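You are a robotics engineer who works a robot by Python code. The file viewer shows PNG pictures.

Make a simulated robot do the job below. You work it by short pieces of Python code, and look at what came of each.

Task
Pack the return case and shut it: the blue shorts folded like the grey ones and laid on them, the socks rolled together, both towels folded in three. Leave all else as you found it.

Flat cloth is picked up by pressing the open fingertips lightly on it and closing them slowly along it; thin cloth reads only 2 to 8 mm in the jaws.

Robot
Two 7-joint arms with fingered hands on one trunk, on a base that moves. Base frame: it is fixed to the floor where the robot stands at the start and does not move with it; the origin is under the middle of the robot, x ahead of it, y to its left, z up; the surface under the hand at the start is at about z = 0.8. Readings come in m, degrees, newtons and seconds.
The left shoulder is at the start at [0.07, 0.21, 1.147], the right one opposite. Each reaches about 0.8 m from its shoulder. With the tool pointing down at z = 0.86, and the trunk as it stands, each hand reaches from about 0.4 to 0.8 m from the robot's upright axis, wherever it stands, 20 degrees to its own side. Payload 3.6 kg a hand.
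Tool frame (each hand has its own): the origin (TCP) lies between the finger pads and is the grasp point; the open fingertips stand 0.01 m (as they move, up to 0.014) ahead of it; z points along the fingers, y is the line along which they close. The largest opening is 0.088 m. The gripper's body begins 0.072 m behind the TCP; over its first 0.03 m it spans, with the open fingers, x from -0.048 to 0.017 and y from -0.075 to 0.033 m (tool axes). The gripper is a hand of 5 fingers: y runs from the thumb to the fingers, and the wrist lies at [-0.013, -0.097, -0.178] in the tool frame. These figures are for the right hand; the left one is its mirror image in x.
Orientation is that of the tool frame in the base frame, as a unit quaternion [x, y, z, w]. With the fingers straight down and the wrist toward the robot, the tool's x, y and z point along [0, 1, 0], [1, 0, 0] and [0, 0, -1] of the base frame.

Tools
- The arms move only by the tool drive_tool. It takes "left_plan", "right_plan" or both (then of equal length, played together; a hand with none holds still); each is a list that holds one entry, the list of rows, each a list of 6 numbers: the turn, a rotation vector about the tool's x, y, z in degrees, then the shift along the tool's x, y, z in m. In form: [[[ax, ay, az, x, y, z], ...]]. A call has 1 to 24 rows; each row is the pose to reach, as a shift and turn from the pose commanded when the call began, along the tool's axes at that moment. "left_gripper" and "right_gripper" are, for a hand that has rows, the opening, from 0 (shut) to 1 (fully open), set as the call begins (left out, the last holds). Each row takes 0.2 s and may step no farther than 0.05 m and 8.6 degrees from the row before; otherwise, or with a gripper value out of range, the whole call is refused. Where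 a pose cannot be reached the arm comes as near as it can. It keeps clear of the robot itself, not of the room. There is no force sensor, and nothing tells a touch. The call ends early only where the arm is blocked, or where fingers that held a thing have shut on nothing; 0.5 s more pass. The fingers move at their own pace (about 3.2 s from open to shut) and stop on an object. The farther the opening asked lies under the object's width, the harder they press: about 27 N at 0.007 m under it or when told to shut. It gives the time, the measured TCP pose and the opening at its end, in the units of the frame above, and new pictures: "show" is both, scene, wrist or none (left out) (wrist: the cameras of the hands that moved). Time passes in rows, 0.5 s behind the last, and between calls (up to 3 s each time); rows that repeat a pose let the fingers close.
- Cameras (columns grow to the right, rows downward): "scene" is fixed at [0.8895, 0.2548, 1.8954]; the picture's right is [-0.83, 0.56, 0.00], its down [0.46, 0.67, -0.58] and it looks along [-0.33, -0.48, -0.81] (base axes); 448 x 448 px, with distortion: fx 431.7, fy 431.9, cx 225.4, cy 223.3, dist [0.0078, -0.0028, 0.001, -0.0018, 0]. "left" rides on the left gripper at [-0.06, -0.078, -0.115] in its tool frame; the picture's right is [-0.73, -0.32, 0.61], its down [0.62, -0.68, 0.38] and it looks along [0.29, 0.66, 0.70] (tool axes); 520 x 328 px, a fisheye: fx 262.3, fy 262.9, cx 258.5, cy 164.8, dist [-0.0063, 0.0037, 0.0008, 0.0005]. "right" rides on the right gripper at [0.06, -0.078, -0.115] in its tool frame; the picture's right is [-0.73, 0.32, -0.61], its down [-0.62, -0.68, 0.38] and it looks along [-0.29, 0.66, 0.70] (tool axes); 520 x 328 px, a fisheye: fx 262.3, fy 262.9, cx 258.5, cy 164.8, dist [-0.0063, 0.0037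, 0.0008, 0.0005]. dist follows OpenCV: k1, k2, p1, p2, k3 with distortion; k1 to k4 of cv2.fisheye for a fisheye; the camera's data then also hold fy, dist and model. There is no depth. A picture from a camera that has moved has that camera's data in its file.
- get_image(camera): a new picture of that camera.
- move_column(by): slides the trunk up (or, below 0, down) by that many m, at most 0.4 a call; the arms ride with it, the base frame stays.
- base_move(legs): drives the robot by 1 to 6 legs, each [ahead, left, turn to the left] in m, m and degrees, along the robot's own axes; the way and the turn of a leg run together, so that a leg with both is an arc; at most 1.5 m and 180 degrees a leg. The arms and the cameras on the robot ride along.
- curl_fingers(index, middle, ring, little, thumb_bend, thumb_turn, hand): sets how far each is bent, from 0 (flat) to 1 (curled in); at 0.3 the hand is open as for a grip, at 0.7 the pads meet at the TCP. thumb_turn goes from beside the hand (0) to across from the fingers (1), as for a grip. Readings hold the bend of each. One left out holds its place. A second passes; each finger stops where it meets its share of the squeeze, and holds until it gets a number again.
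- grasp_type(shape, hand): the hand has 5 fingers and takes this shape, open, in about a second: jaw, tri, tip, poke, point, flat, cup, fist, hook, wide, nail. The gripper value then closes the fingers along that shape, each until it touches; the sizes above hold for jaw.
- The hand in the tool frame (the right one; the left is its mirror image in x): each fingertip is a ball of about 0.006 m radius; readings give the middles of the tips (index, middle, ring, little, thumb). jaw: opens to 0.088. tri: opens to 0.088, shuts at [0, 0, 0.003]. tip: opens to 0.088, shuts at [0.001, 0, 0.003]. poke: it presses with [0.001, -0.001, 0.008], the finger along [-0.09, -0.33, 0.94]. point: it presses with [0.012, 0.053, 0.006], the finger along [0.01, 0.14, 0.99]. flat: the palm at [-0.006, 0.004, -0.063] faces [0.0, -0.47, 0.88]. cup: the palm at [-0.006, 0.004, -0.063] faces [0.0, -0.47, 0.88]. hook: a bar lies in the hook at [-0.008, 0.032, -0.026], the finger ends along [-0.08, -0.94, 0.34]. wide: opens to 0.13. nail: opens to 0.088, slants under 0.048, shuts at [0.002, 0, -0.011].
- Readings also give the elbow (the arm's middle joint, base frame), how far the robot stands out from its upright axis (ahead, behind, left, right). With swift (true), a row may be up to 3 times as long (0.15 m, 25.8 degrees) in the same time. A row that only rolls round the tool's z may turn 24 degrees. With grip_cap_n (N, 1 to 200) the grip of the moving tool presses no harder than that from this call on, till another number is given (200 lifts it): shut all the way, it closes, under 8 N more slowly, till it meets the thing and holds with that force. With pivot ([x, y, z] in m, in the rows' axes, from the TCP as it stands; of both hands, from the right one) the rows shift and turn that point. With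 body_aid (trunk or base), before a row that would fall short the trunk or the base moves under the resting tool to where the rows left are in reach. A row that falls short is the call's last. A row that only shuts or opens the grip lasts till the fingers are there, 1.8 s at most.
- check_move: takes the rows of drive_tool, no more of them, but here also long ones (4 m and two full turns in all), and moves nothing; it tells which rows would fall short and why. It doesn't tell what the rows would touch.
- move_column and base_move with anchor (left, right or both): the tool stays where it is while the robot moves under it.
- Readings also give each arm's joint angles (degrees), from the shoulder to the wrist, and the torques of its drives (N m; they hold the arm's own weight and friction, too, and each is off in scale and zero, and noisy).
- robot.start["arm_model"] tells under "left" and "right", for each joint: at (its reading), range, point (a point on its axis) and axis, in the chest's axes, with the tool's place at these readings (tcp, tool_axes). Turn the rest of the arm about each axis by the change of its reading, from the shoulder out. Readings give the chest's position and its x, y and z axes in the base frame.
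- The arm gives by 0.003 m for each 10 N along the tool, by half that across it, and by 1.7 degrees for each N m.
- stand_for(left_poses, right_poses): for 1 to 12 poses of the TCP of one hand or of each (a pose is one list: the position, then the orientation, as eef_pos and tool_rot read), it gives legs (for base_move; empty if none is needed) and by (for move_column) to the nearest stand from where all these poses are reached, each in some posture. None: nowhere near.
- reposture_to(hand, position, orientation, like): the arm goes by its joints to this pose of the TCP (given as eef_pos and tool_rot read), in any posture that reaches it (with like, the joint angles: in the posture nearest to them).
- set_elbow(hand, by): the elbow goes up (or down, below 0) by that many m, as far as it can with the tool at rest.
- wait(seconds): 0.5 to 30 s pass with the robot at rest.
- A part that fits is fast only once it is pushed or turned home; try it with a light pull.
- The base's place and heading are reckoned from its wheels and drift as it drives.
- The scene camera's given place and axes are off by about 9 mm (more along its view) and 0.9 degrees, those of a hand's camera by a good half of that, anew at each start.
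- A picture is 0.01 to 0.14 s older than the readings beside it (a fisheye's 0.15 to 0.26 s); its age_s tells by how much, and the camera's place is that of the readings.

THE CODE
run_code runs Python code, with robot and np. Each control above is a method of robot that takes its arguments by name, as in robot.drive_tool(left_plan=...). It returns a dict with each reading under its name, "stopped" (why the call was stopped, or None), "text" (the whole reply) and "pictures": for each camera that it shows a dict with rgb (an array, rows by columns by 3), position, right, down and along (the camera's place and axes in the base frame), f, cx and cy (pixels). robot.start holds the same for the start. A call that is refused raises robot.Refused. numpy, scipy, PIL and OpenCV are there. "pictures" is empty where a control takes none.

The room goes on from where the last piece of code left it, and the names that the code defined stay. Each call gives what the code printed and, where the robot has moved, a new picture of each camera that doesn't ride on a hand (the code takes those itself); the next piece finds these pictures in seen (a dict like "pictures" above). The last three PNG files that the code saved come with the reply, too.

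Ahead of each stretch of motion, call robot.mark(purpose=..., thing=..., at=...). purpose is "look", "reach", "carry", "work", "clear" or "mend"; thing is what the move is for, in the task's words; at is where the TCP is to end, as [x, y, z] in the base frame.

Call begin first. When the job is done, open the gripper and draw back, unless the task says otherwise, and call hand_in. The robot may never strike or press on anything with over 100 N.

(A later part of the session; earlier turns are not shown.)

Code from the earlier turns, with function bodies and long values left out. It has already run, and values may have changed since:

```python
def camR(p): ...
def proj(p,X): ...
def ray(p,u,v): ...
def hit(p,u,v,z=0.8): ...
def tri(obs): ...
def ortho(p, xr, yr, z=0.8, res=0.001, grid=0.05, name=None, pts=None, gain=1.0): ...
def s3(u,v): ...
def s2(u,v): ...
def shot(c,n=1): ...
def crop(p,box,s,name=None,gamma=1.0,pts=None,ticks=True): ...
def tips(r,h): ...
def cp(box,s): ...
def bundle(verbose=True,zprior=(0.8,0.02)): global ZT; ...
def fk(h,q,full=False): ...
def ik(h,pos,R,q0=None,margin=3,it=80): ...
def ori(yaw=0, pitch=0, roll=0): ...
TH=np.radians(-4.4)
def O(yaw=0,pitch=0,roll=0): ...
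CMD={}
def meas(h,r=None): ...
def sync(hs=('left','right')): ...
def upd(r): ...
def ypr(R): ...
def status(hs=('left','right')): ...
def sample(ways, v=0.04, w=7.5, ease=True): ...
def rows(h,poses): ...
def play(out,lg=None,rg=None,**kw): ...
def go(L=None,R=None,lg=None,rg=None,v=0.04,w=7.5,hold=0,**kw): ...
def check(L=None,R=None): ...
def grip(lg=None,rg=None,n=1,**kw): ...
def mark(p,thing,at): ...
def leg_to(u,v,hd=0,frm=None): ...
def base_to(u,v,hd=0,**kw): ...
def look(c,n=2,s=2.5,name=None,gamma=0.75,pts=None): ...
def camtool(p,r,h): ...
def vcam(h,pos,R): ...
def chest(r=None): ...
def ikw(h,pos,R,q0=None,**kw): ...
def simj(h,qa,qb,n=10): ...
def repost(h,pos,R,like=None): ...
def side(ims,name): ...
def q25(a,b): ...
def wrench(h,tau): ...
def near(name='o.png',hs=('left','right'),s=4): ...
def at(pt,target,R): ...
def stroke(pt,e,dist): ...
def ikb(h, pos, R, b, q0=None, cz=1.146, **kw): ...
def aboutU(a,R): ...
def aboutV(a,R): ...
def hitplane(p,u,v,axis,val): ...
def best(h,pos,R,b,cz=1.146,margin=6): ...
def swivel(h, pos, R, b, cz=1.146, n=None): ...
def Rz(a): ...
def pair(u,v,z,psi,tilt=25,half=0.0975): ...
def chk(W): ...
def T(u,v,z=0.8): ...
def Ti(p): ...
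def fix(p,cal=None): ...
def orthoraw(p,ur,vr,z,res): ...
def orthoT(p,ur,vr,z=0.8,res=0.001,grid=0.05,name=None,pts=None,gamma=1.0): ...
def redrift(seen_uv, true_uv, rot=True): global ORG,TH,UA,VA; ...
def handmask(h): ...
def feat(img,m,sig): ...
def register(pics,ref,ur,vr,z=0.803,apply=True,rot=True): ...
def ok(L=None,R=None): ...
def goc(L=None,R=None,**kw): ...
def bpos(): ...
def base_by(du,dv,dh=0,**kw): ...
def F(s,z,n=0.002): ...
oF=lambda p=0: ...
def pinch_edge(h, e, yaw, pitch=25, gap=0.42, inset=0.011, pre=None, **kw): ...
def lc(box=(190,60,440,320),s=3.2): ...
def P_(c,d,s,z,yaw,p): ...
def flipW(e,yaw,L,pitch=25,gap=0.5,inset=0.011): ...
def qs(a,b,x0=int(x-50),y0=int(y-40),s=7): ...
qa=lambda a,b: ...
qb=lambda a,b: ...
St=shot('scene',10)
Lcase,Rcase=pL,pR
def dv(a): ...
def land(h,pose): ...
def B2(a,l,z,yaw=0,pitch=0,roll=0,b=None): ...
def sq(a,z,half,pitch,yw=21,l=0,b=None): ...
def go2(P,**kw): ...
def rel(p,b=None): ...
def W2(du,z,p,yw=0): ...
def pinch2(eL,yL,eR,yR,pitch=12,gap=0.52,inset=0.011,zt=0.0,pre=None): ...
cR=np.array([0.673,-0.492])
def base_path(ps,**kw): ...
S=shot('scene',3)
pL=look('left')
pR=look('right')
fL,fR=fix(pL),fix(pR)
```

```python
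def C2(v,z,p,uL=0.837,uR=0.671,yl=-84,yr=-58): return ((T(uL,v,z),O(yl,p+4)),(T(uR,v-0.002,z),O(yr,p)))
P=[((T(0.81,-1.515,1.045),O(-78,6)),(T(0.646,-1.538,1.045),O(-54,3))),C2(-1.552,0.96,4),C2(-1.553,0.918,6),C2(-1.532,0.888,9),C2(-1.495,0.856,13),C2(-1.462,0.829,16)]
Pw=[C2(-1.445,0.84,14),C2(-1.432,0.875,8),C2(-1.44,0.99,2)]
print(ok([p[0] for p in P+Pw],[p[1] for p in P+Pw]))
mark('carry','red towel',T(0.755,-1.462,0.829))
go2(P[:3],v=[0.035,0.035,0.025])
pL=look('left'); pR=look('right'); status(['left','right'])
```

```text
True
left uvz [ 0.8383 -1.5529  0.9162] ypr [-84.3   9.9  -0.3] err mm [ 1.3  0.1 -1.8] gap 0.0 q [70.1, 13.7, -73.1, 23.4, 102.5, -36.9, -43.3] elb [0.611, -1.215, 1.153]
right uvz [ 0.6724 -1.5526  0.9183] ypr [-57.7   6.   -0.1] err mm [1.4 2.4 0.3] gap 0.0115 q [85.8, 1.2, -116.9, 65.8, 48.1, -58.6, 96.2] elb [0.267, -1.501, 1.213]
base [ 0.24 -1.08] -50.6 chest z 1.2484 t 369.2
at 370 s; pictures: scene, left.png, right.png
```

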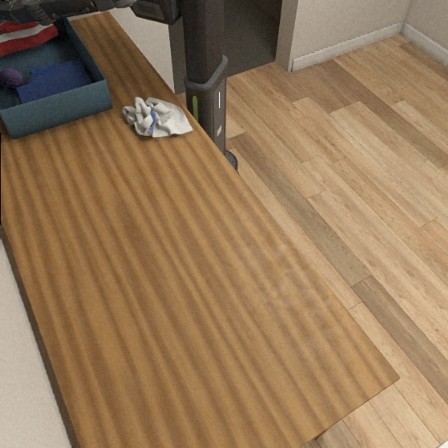

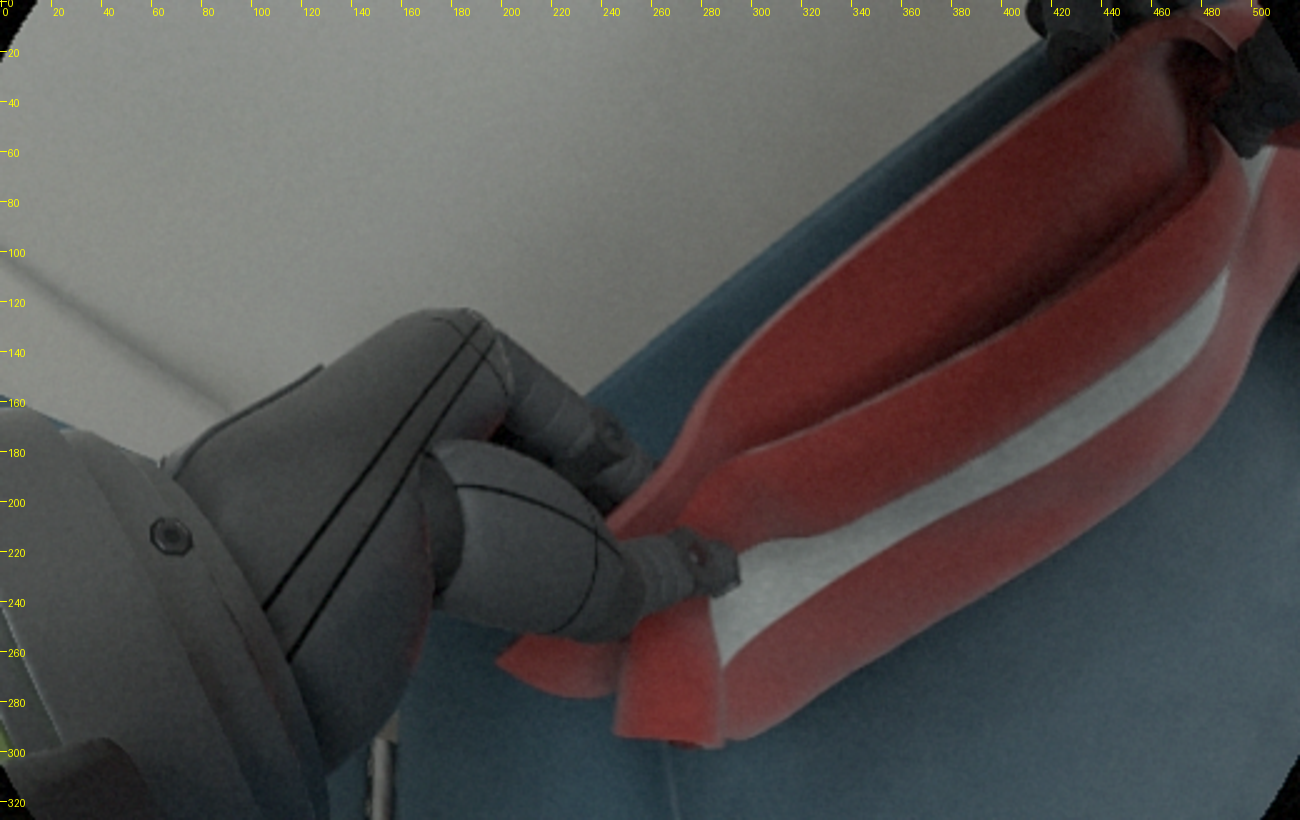

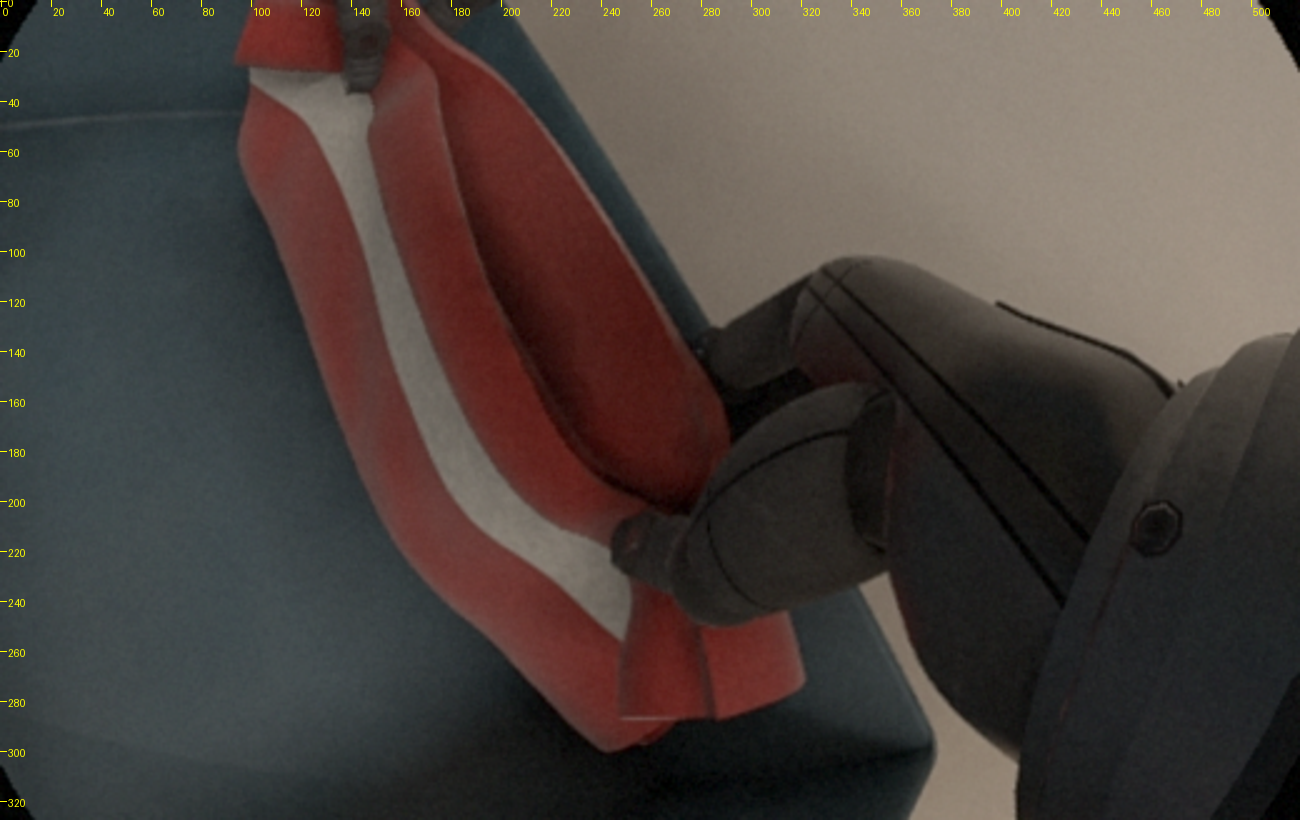

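```python
go2(P[3:],v=0.022)
pL=look('left'); pR=look('right'); status(['left','right'])
```

```text
left uvz [ 0.8382 -1.4599  0.8285] ypr [-84.1  20.1   0.1] err mm [ 1.2  2.1 -0.5] gap 0.0 q [49.0, 33.1, -64.7, 50.7, 112.4, -20.8, -58.1] elb [0.643, -1.094, 1.079]
right uvz [ 0.6718 -1.4625  0.8297] ypr [-58.1  16.2  -0. ] err mm [0.8 1.5 0.7] gap 0.0109 q [64.1, -5.4, -109.3, 63.8, 14.9, -71.7, 108.2] elb [0.273, -1.45, 1.106]
base [ 0.24 -1.08] -50.6 chest z 1.2472 t 371.3
at 371 s; pictures: scene, left.png, right.png
```

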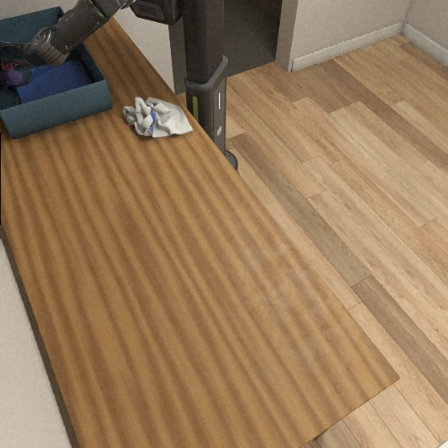

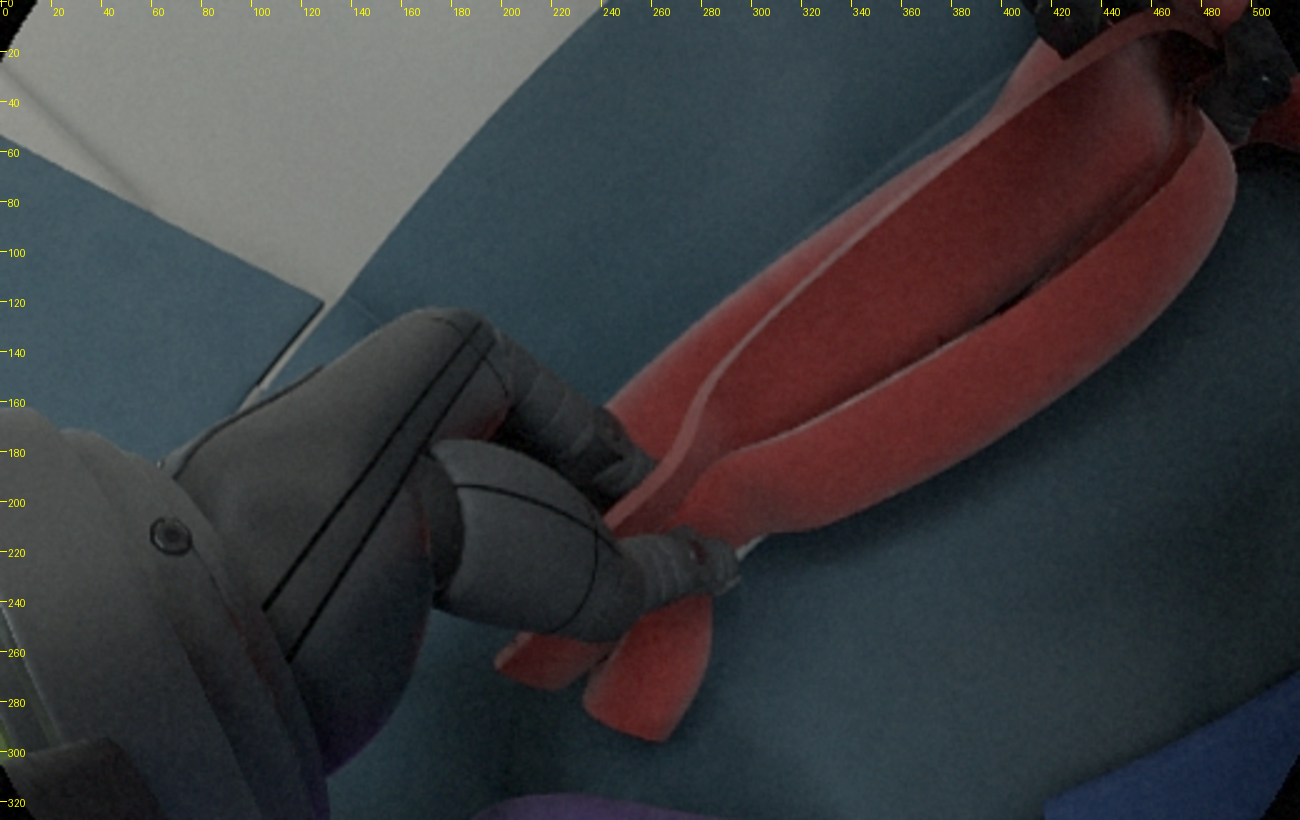

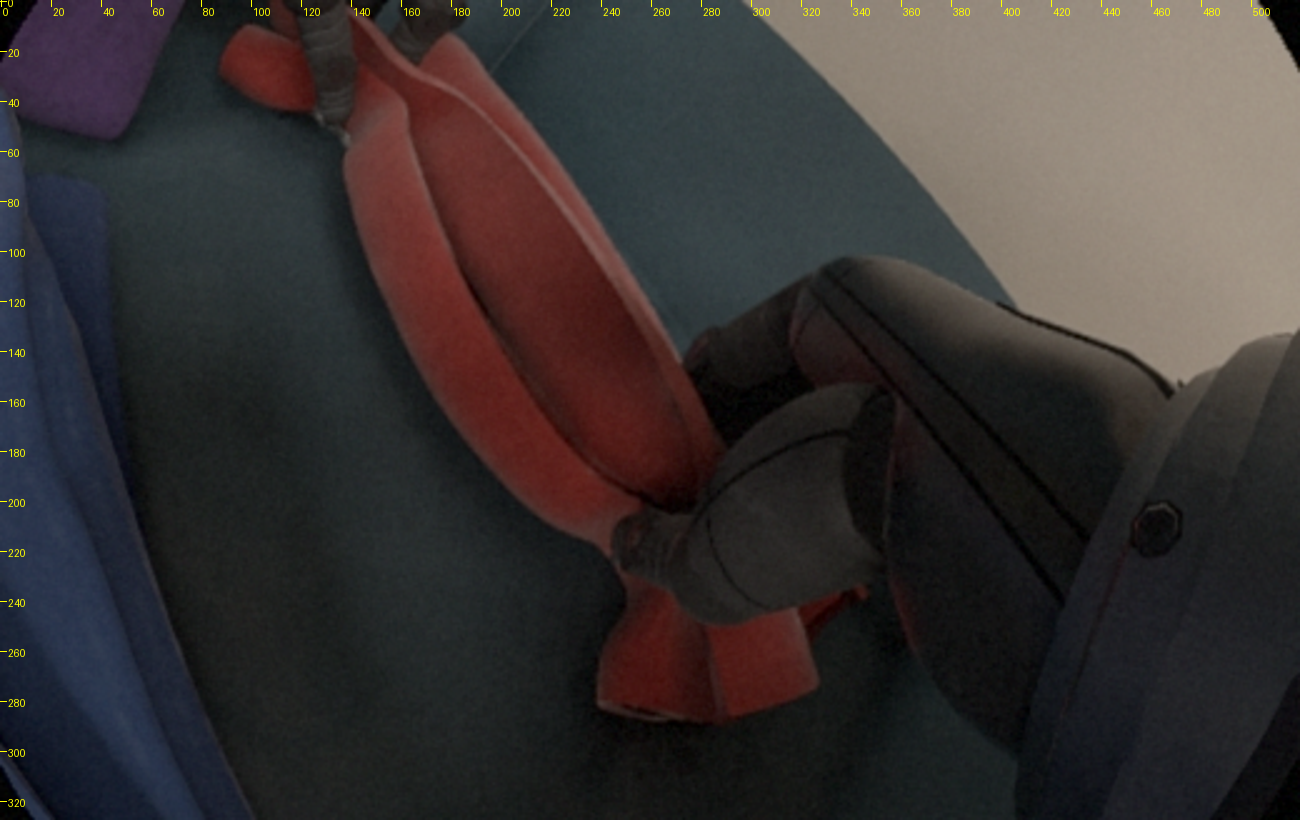

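```python
mark('clear','red towel',T(0.75,-1.44,1.0))
grip(0.5,0.55,n=7); status(['left','right'])
go2([C2(-1.449,0.838,15),C2(-1.438,0.862,11),C2(-1.436,0.90,6),C2(-1.44,0.99,0,uL=0.825,uR=0.66,yl=-75,yr=-48)],v=[0.015,0.02,0.03,0.04])
S=shot('scene',3); pL=look('left'); pR=look('right'); status(['left','right'])
```

```text
left uvz [ 0.8368 -1.4609  0.8293] ypr [-84.1  20.1  -0. ] err mm [-0.2  1.1  0.3] gap 0.044 q [49.1, 33.3, -65.2, 51.3, 111.9, -20.4, -57.1] elb [0.644, -1.094, 1.079]
right uvz [ 0.6712 -1.462   0.8296] ypr [-58.1  16.1   0.1] err mm [0.2 2.  0.6] gap 0.0493 q [64.1, -5.2, -109.3, 64.1, 14.9, -71.9, 108.3] elb [0.273, -1.45, 1.106]
base [ 0.24 -1.08] -50.6 chest z 1.2471 t 374.4
left uvz [ 0.8243 -1.4385  0.991 ] ypr [-75.2   3.9   0.1] err mm [-0.7  1.5  1. ] gap 0.0437 q [81.2, 47.4, -91.9, 81.8, 74.9, -40.7, 15.4] elb [0.699, -1.067, 1.213]
right uvz [ 0.6602 -1.441   0.9896] ypr [-47.8  -0.   -0.1] err mm [ 0.2  1.  -0.4] gap 0.0493 q [87.1, 4.1, -101.0, 86.2, 49.7, -75.0, 89.1] elb [0.258, -1.511, 1.228]
base [ 0.24 -1.08] -50.6 chest z 1.2489 t 376.9
at 377 s; pictures: scene, left.png, right.png
```

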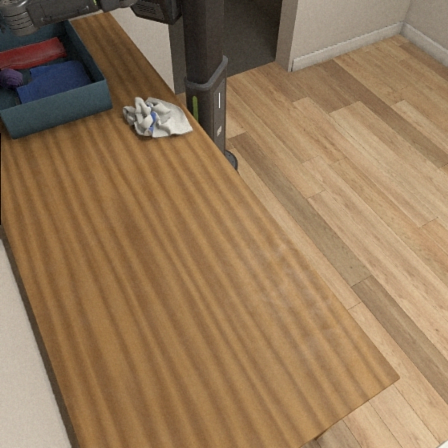

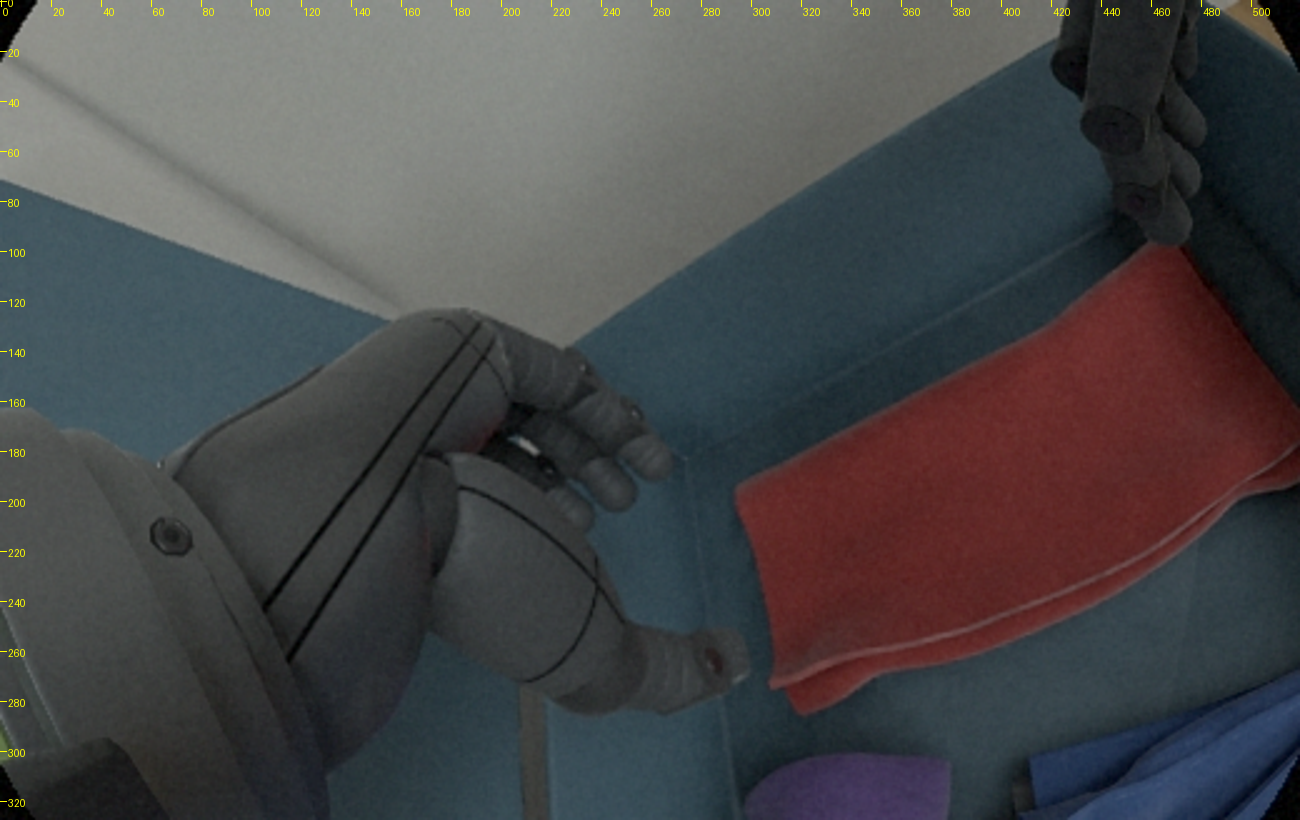

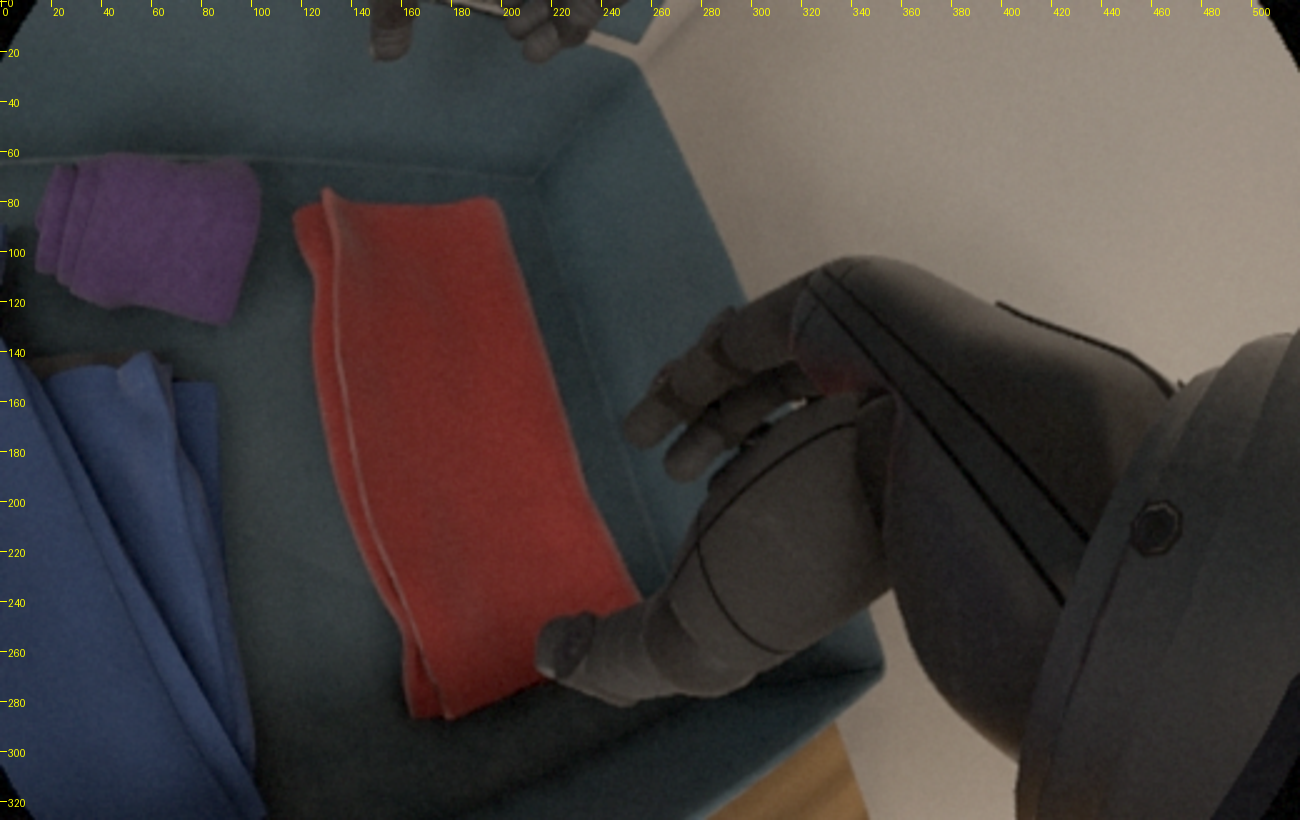

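```python
fL,fR=fix(pL),fix(pR)
for nm,a,b in [('F1 far',(803,714),(293,215)),('F2 far',(736,490),(495,200)),('hem far',(771,685),(327,188))]:
    X,res=tri([(fL,*q25(*a)),(fR,*q25(*b))]); print(nm,Ti(X).round(3),res)
print('F1 near',Ti(hit(fR,*q25(412,716),0.815)).round(3),'F2 near',Ti(hit(fL,*q25(1170,236),0.82)).round(3),'right floor edge',Ti(hit(fL,*q25(900,350),0.806)).round(3),Ti(hit(fR,*q25(600,400),0.806)).round(3))
Lred,Rred=pL,pR
mark('reach','white towel',T(0.36,-0.79,0.81))
base_path([(-0.15,-0.98,8)])
goc(L=[(T(0.345,-0.76,0.97),O(-15,0))],R=[(T(0.37,-1.05,0.97),O(35,0))],v=0.045)
S=shot('scene',3); pL=look('left',gamma=0.9); pR=look('right',gamma=0.9); status(['left','right'])
```

```text
F1 far [ 0.881 -1.426  0.814] [0.0004 0.0004]
F2 far [ 0.885 -1.547  0.835] [0.0001 0.0001]
hem far [ 0.886 -1.441  0.833] [0.0002 0.0002]
F1 near [ 0.618 -1.433  0.815] F2 near [ 0.616 -1.571  0.82 ] right floor edge [ 0.78  -1.601  0.806] [ 0.76  -1.603  0.806]
None [-0.146 -0.976  5.035]
left uvz [ 0.3423 -0.7596  0.9711] ypr [-15.2   0.3   0. ] err mm [-2.7  0.4  1.1] gap 0.0437 q [76.2, 57.8, -92.5, 117.6, 47.5, -54.7, 52.4] elb [0.031, -0.501, 1.202]
right uvz [ 0.3672 -1.0494  0.9719] ypr [35.   0.5 -0.1] err mm [-2.8  0.6  1.9] gap 0.0493 q [92.6, 48.4, -112.0, 115.5, 50.5, -44.9, 55.7] elb [0.119, -1.374, 1.248]
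base [-0.146 -0.976] 5.0 chest z 1.2482 t 382.2
at 382 s; pictures: scene, left.png, right.png
```

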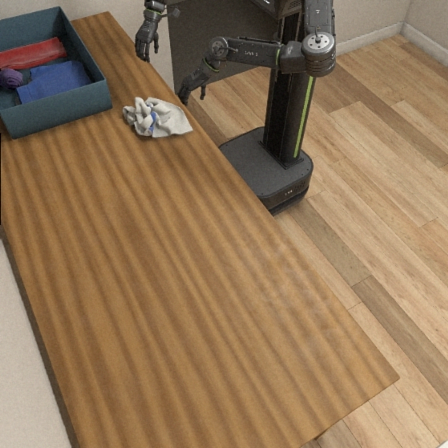

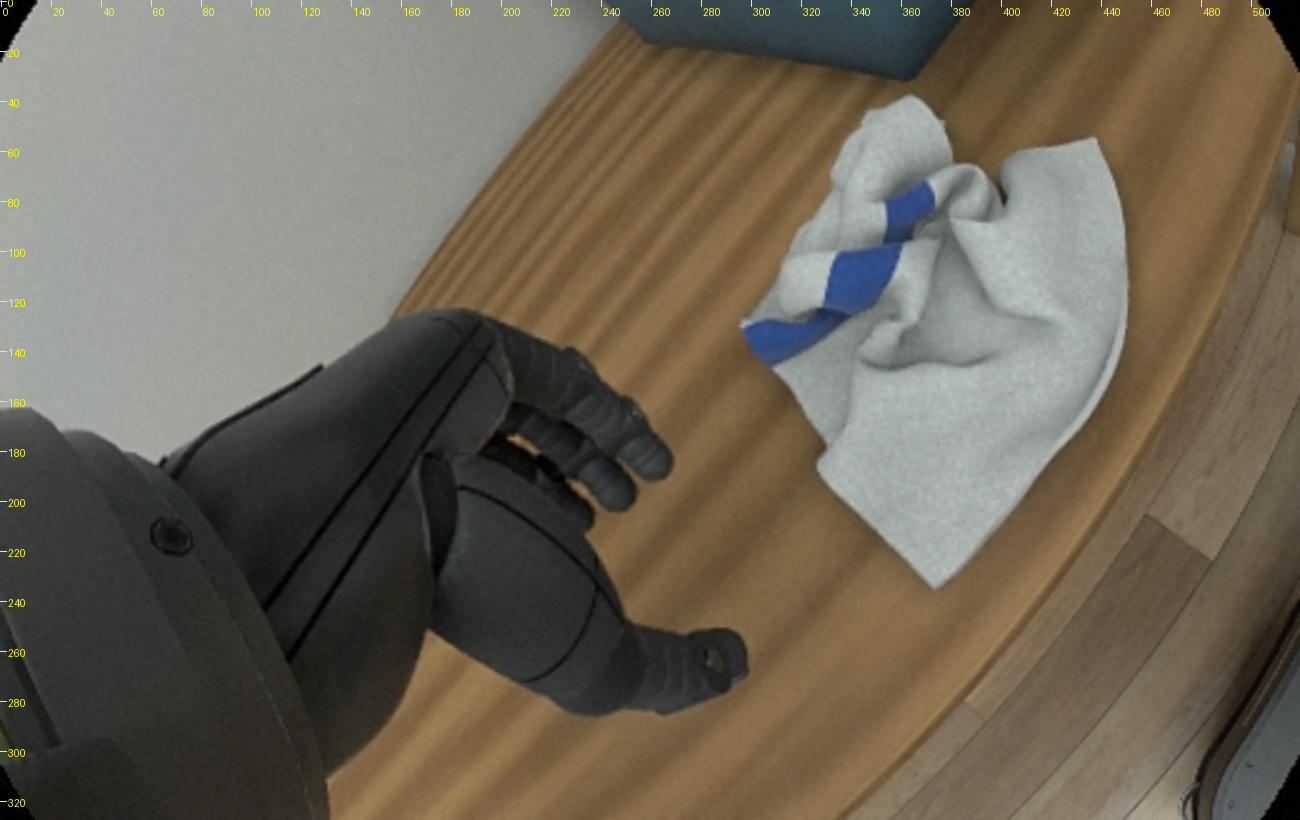

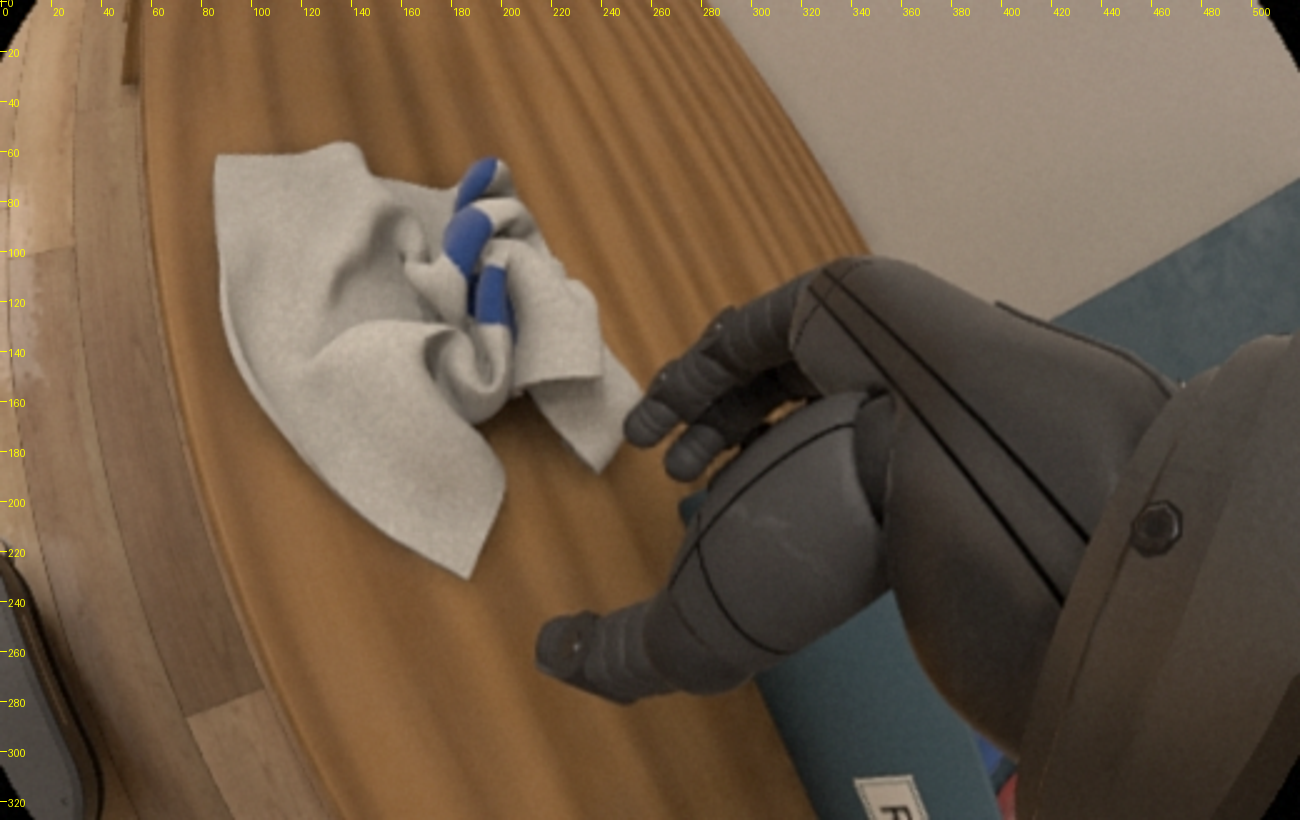

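```python
fL,fR=fix(pL),fix(pR); K={}
for nm,a,b in [('left',(937,590),(216,155)),('right',(1096,137),(468,580)),('foot',(912,81),(682,505))]:
    X,res=tri([(fL,*q25(*a)),(fR,*q25(*b))]); print(nm,Ti(X).round(3),res); K[nm]=X
fS=fix(St)
sl=Ti(hit(fS,115+1093/14-.5,88+590/14-.5,0.803)); sr=Ti(hit(fS,115+478/14-.5,88+128/14-.5,0.803)); print(sl,sr)
redrift([Ti(K['left']),Ti(K['right']),Ti(K['foot'])],[sl,sr,(0.558,-1.037,0.8)],rot=False)
a=orthoT(fL,(0.29,0.60),(-1.08,-0.72),0.804,0.0006,gamma=0.9); b=orthoT(fR,(0.29,0.60),(-1.08,-0.72),0.804,0.0006,gamma=0.9); side([a,b],'a.png')
print(Ti(K['left']),Ti(K['right']),bpos())
```

```text
left [ 0.338 -0.789  0.808] [0.0009 0.0009]
right [ 0.405 -1.041  0.806] [0.0006 0.0006]
foot [ 0.552 -1.049  0.804] [0.0024 0.0024]
[ 0.34574398 -0.77653213  0.803     ] [ 0.40800993 -1.03035619  0.803     ]
TH -1.94 ORG [-0.0229 -0.0097  0.    ] res mm [[2.1, 0.4], [-2.4, -0.6], [0.3, 0.2]]
[ 0.34365706 -0.77699288  0.8076    ] [ 0.41042924 -1.02968192  0.8063    ] (np.float64(-0.14020177486291235), np.float64(-0.9640410002965785), np.float64(5.035424846656389))
at 382 s; pictures: a.png
```

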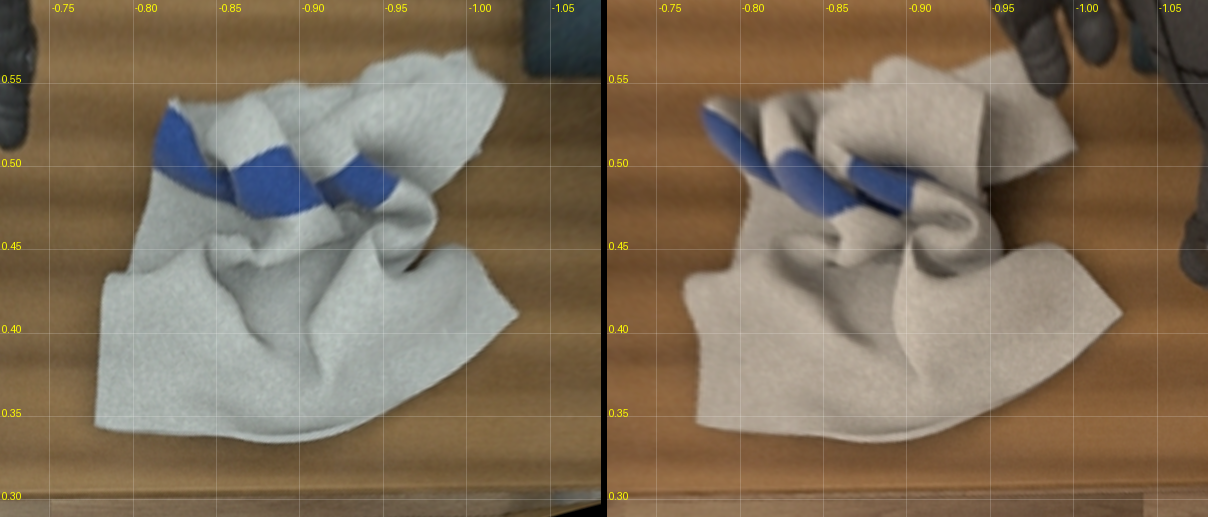

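```python
kL,kR=Ti(K['left'])[:2],Ti(K['right'])[:2]
cL=kL+0.014*dv(-93)+0.018*dv(-25); cR=kR+0.014*dv(132)+0.018*dv(63)
RL,RR=O(-25,2),O(63,2)
mark('reach','white towel',T(*cL,0.81))
goc(L=[(T(*cL,0.85),RL),(T(*cL,0.8107),RL)],R=[(T(*cR,0.85),RR),(T(*cR,0.8107),RR)],lg=0.5,rg=0.5,v=[0.035,0.018])
pL0=shot('left'); pR0=shot('right')
grip(0,0,n=10); status(['left','right'])
mark('work','white towel',T(0.47,-0.85,1.26))
goc(L=[(T(*cL,0.84),RL),(T(*(cL+[0.02,0.003]),0.91),O(-20,10))],R=[(T(*cR,0.84),RR),(T(*(cR+[-0.005,0.0]),0.91),O(48,10))],v=[0.02,0.03])
pL=look('left',gamma=0.9); pR=look('right',gamma=0.9); status(['left','right'])
```

```text
left uvz [ 0.3577 -0.798   0.8129] ypr [-24.9   2.2   0.1] err mm [-1.6  0.5  2.2] gap 0.0 q [59.5, 43.0, -97.7, 96.4, 27.9, -35.7, 54.3] elb [0.059, -0.555, 1.121]
right uvz [ 0.4071 -1.0024  0.8148] ypr [63.1  2.3 -0. ] err mm [-2.1  0.9  4.1] gap 0.0 q [76.0, 31.0, -118.6, 78.4, 97.9, -14.1, -18.2] elb [0.155, -1.296, 1.168]
base [-0.14  -0.964] 5.0 chest z 1.2481 t 389.0
left uvz [ 0.3785 -0.7946  0.9104] ypr [-20.2  10.    0.2] err mm [-0.8  1.   0.4] gap 0.0 q [64.7, 49.4, -92.2, 109.1, 25.8, -43.2, 60.0] elb [0.05, -0.53, 1.153]
right uvz [ 0.4013 -1.0031  0.9121] ypr [48.1 10.1 -0.1] err mm [-2.9  0.2  2.1] gap 0.0 q [74.2, 45.0, -102.1, 102.3, 43.2, -27.6, 39.7] elb [0.121, -1.359, 1.179]
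base [-0.14  -0.964] 5.0 chest z 1.2488 t 390.5
at 391 s; pictures: scene, left.png, right.png
```

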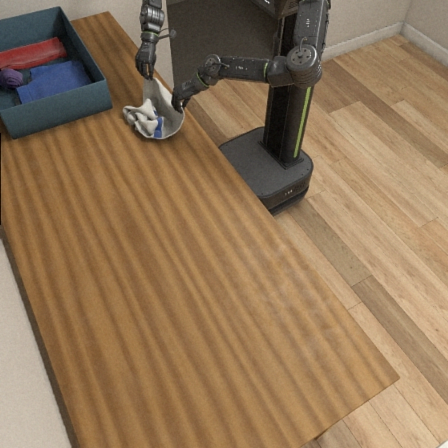

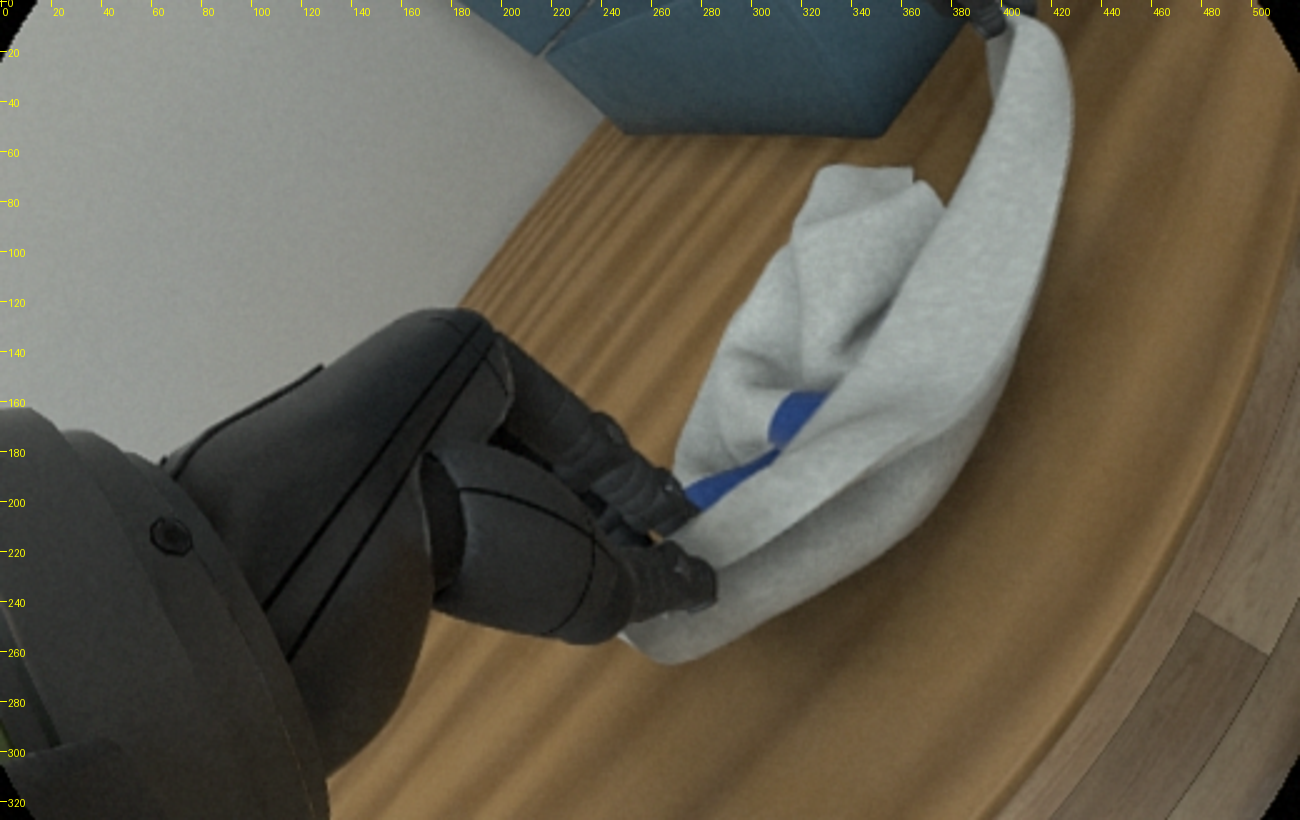

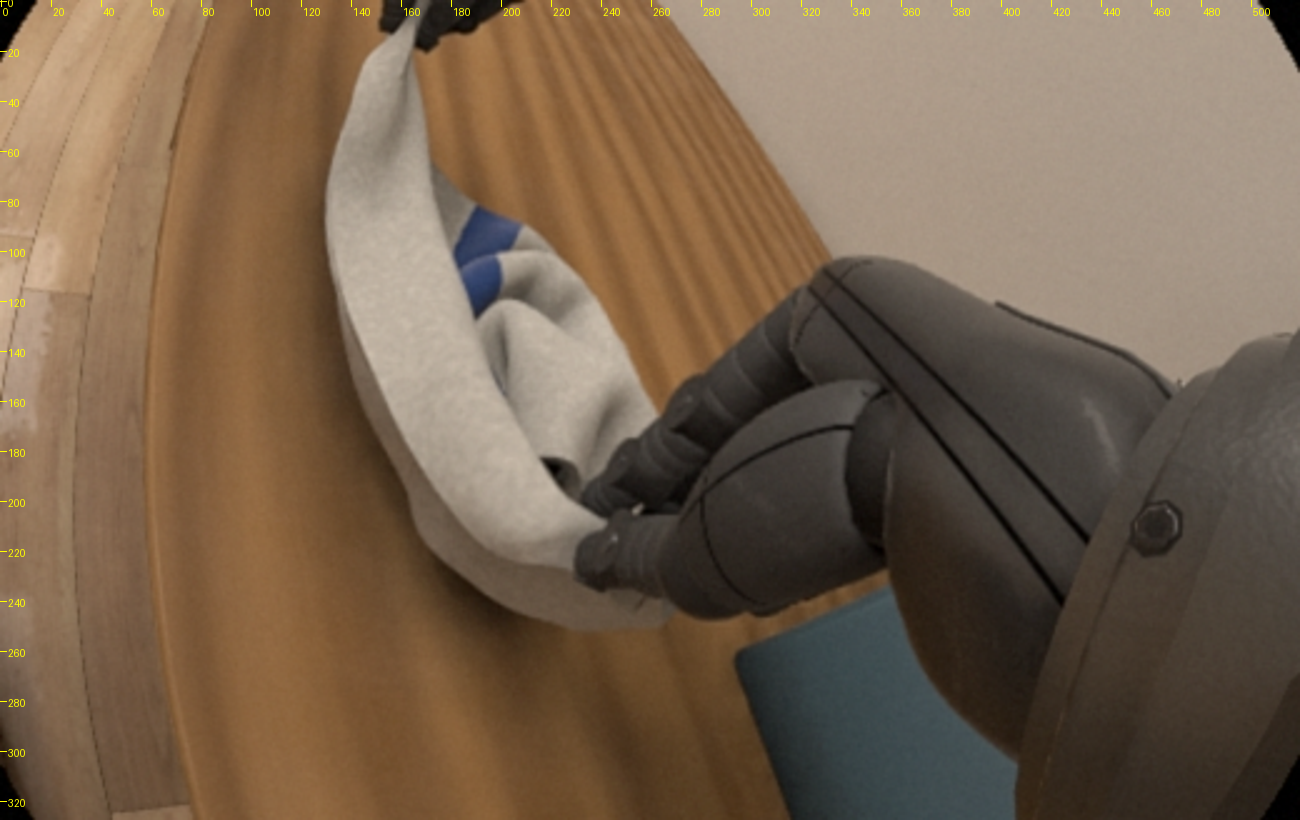

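```python
P=[(B2(0.575,0.125,1.05,-22,18),B2(0.575,-0.095,1.05,30,18)),sq(0.65,1.265,0.112,36,l=0.0)]
go2(P,v=0.04)
mark('work','white towel',T(0.87,-0.70,1.26))
base_path([(0.215,-0.70,0)])
S=shot('scene',1); S=shot('scene',3); pL=look('left',gamma=0.9); pR=look('right',gamma=0.9); status(['left','right'])
crop(S,(0,40,200,280),4,'a.png',gamma=0.8)
```

```text
None [ 0.214 -0.691  0.135]
left uvz [ 0.8663 -0.5785  1.2652] ypr [-20.6  36.    0. ] err mm [0. 0. 0.] gap 0.0 q [95.1, 45.9, -77.5, 102.0, 46.9, -48.1, 50.7] elb [0.485, -0.309, 1.275]
right uvz [ 0.8664 -0.8027  1.2666] ypr [21.3 36.   0.1] err mm [0. 0. 0.] gap 0.0 q [98.1, 46.0, -81.2, 101.9, 47.6, -46.6, 52.4] elb [0.458, -1.131, 1.285]
base [ 0.214 -0.691] 0.1 chest z 1.248 t 401.1
at 403 s; pictures: scene, left.png, right.png, a.png
```

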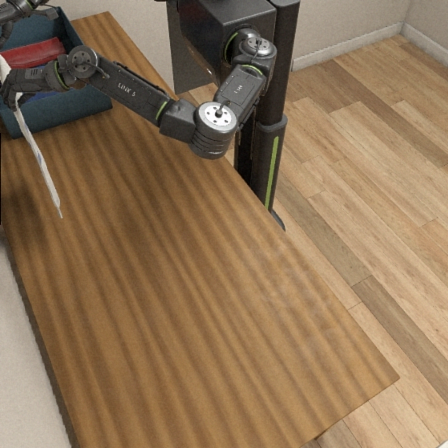

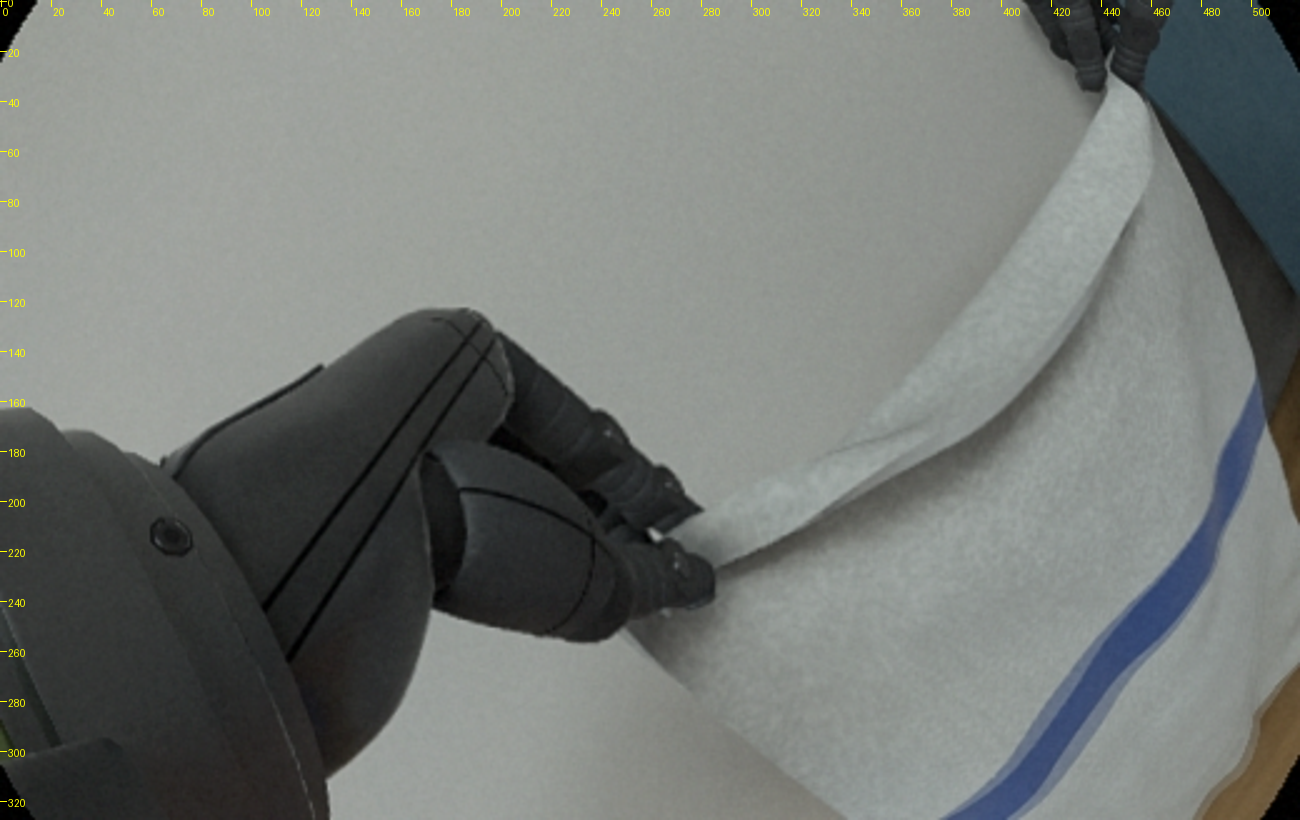

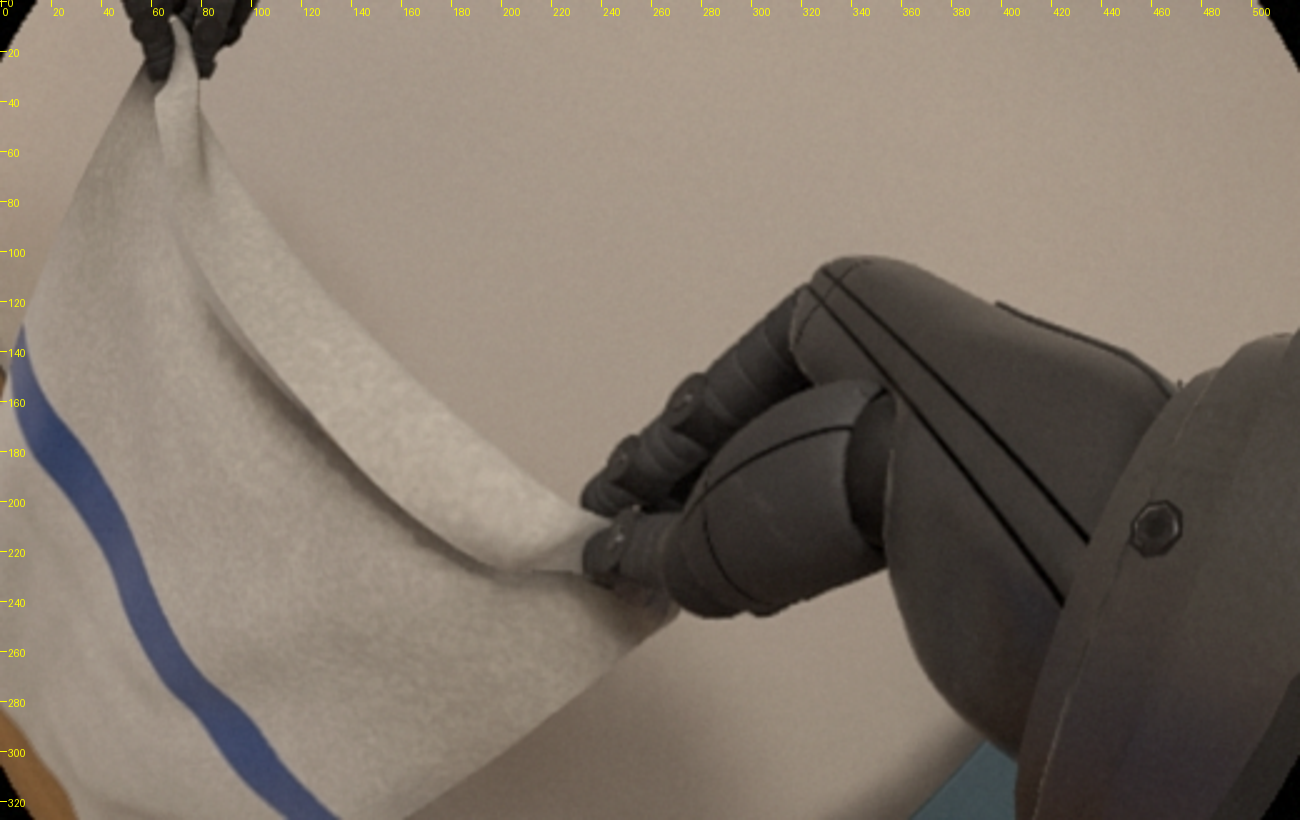

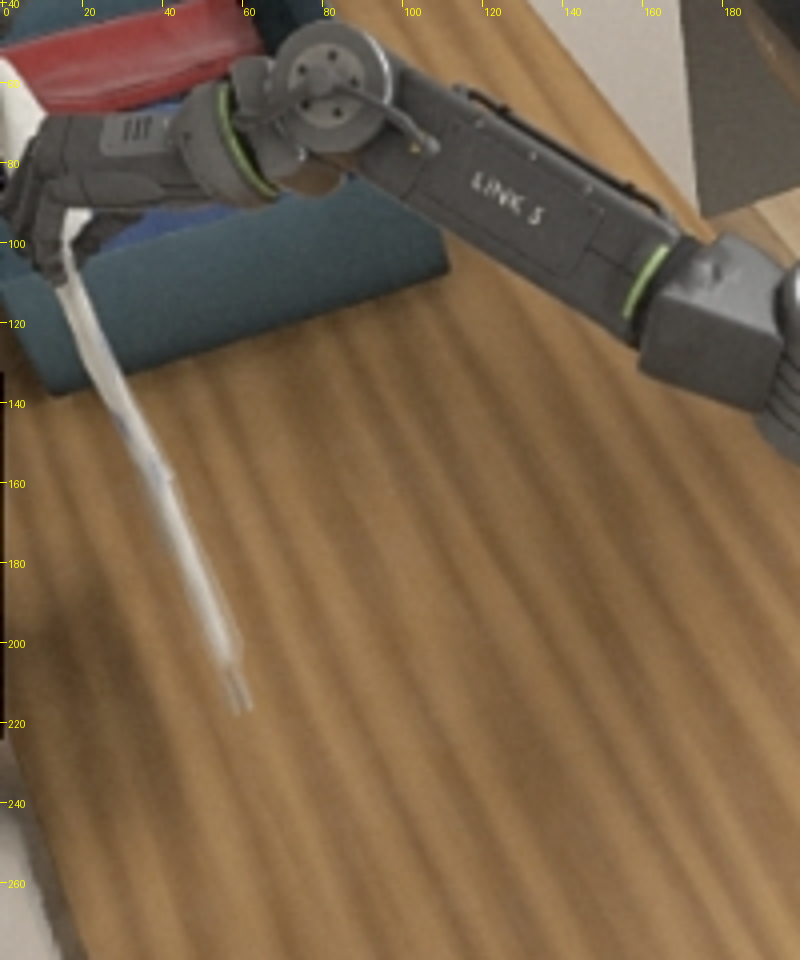

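```python
hz=hitplane(fix(S),60,217,1,-0.558); print(hz, proj(fix(S),[CMD['left'][0]]))
assert 0.85<hz[2]<0.91
mark('work','white towel',B2(0.43,0,0.98)[0])
P=[sq(0.688,1.208,0.113,32),sq(0.672,1.186,0.114,29),sq(0.617,1.16,0.114,21),sq(0.563,1.12,0.114,11),sq(0.495,1.055,0.114,-2),sq(0.428,0.98,0.114,-14)]
go2(P,v=[0.025,0.02,0.03,0.035,0.035,0.035])
S=shot('scene',3); pL=look('left',gamma=0.9); pR=look('right',gamma=0.9); status(['left','right'])
orthoT(fix(S),(0.5,1.02),(-0.95,-0.45),0.803,0.0007,name='a.png',gamma=0.9)
```

```text
[ 0.9222 -0.558   0.8649] [[ 15.89653248 103.86002513]]
left uvz [ 0.6399 -0.5769  0.9805] ypr [-20.7 -13.7  -0.1] err mm [-1.5 -0.5  0.5] gap 0.0 q [84.7, 49.0, -98.5, 126.7, 58.6, -70.3, 62.9] elb [0.475, -0.297, 1.223]
right uvz [ 0.6407 -0.8044  0.9802] ypr [ 21.1 -13.9   0.1] err mm [-1.2 -0.1  0.2] gap 0.0 q [84.9, 48.1, -98.8, 126.3, 58.9, -70.4, 63.3] elb [0.452, -1.139, 1.223]
base [ 0.214 -0.691] 0.1 chest z 1.2475 t 406.1
at 406 s; pictures: scene, left.png, right.png, a.png
```

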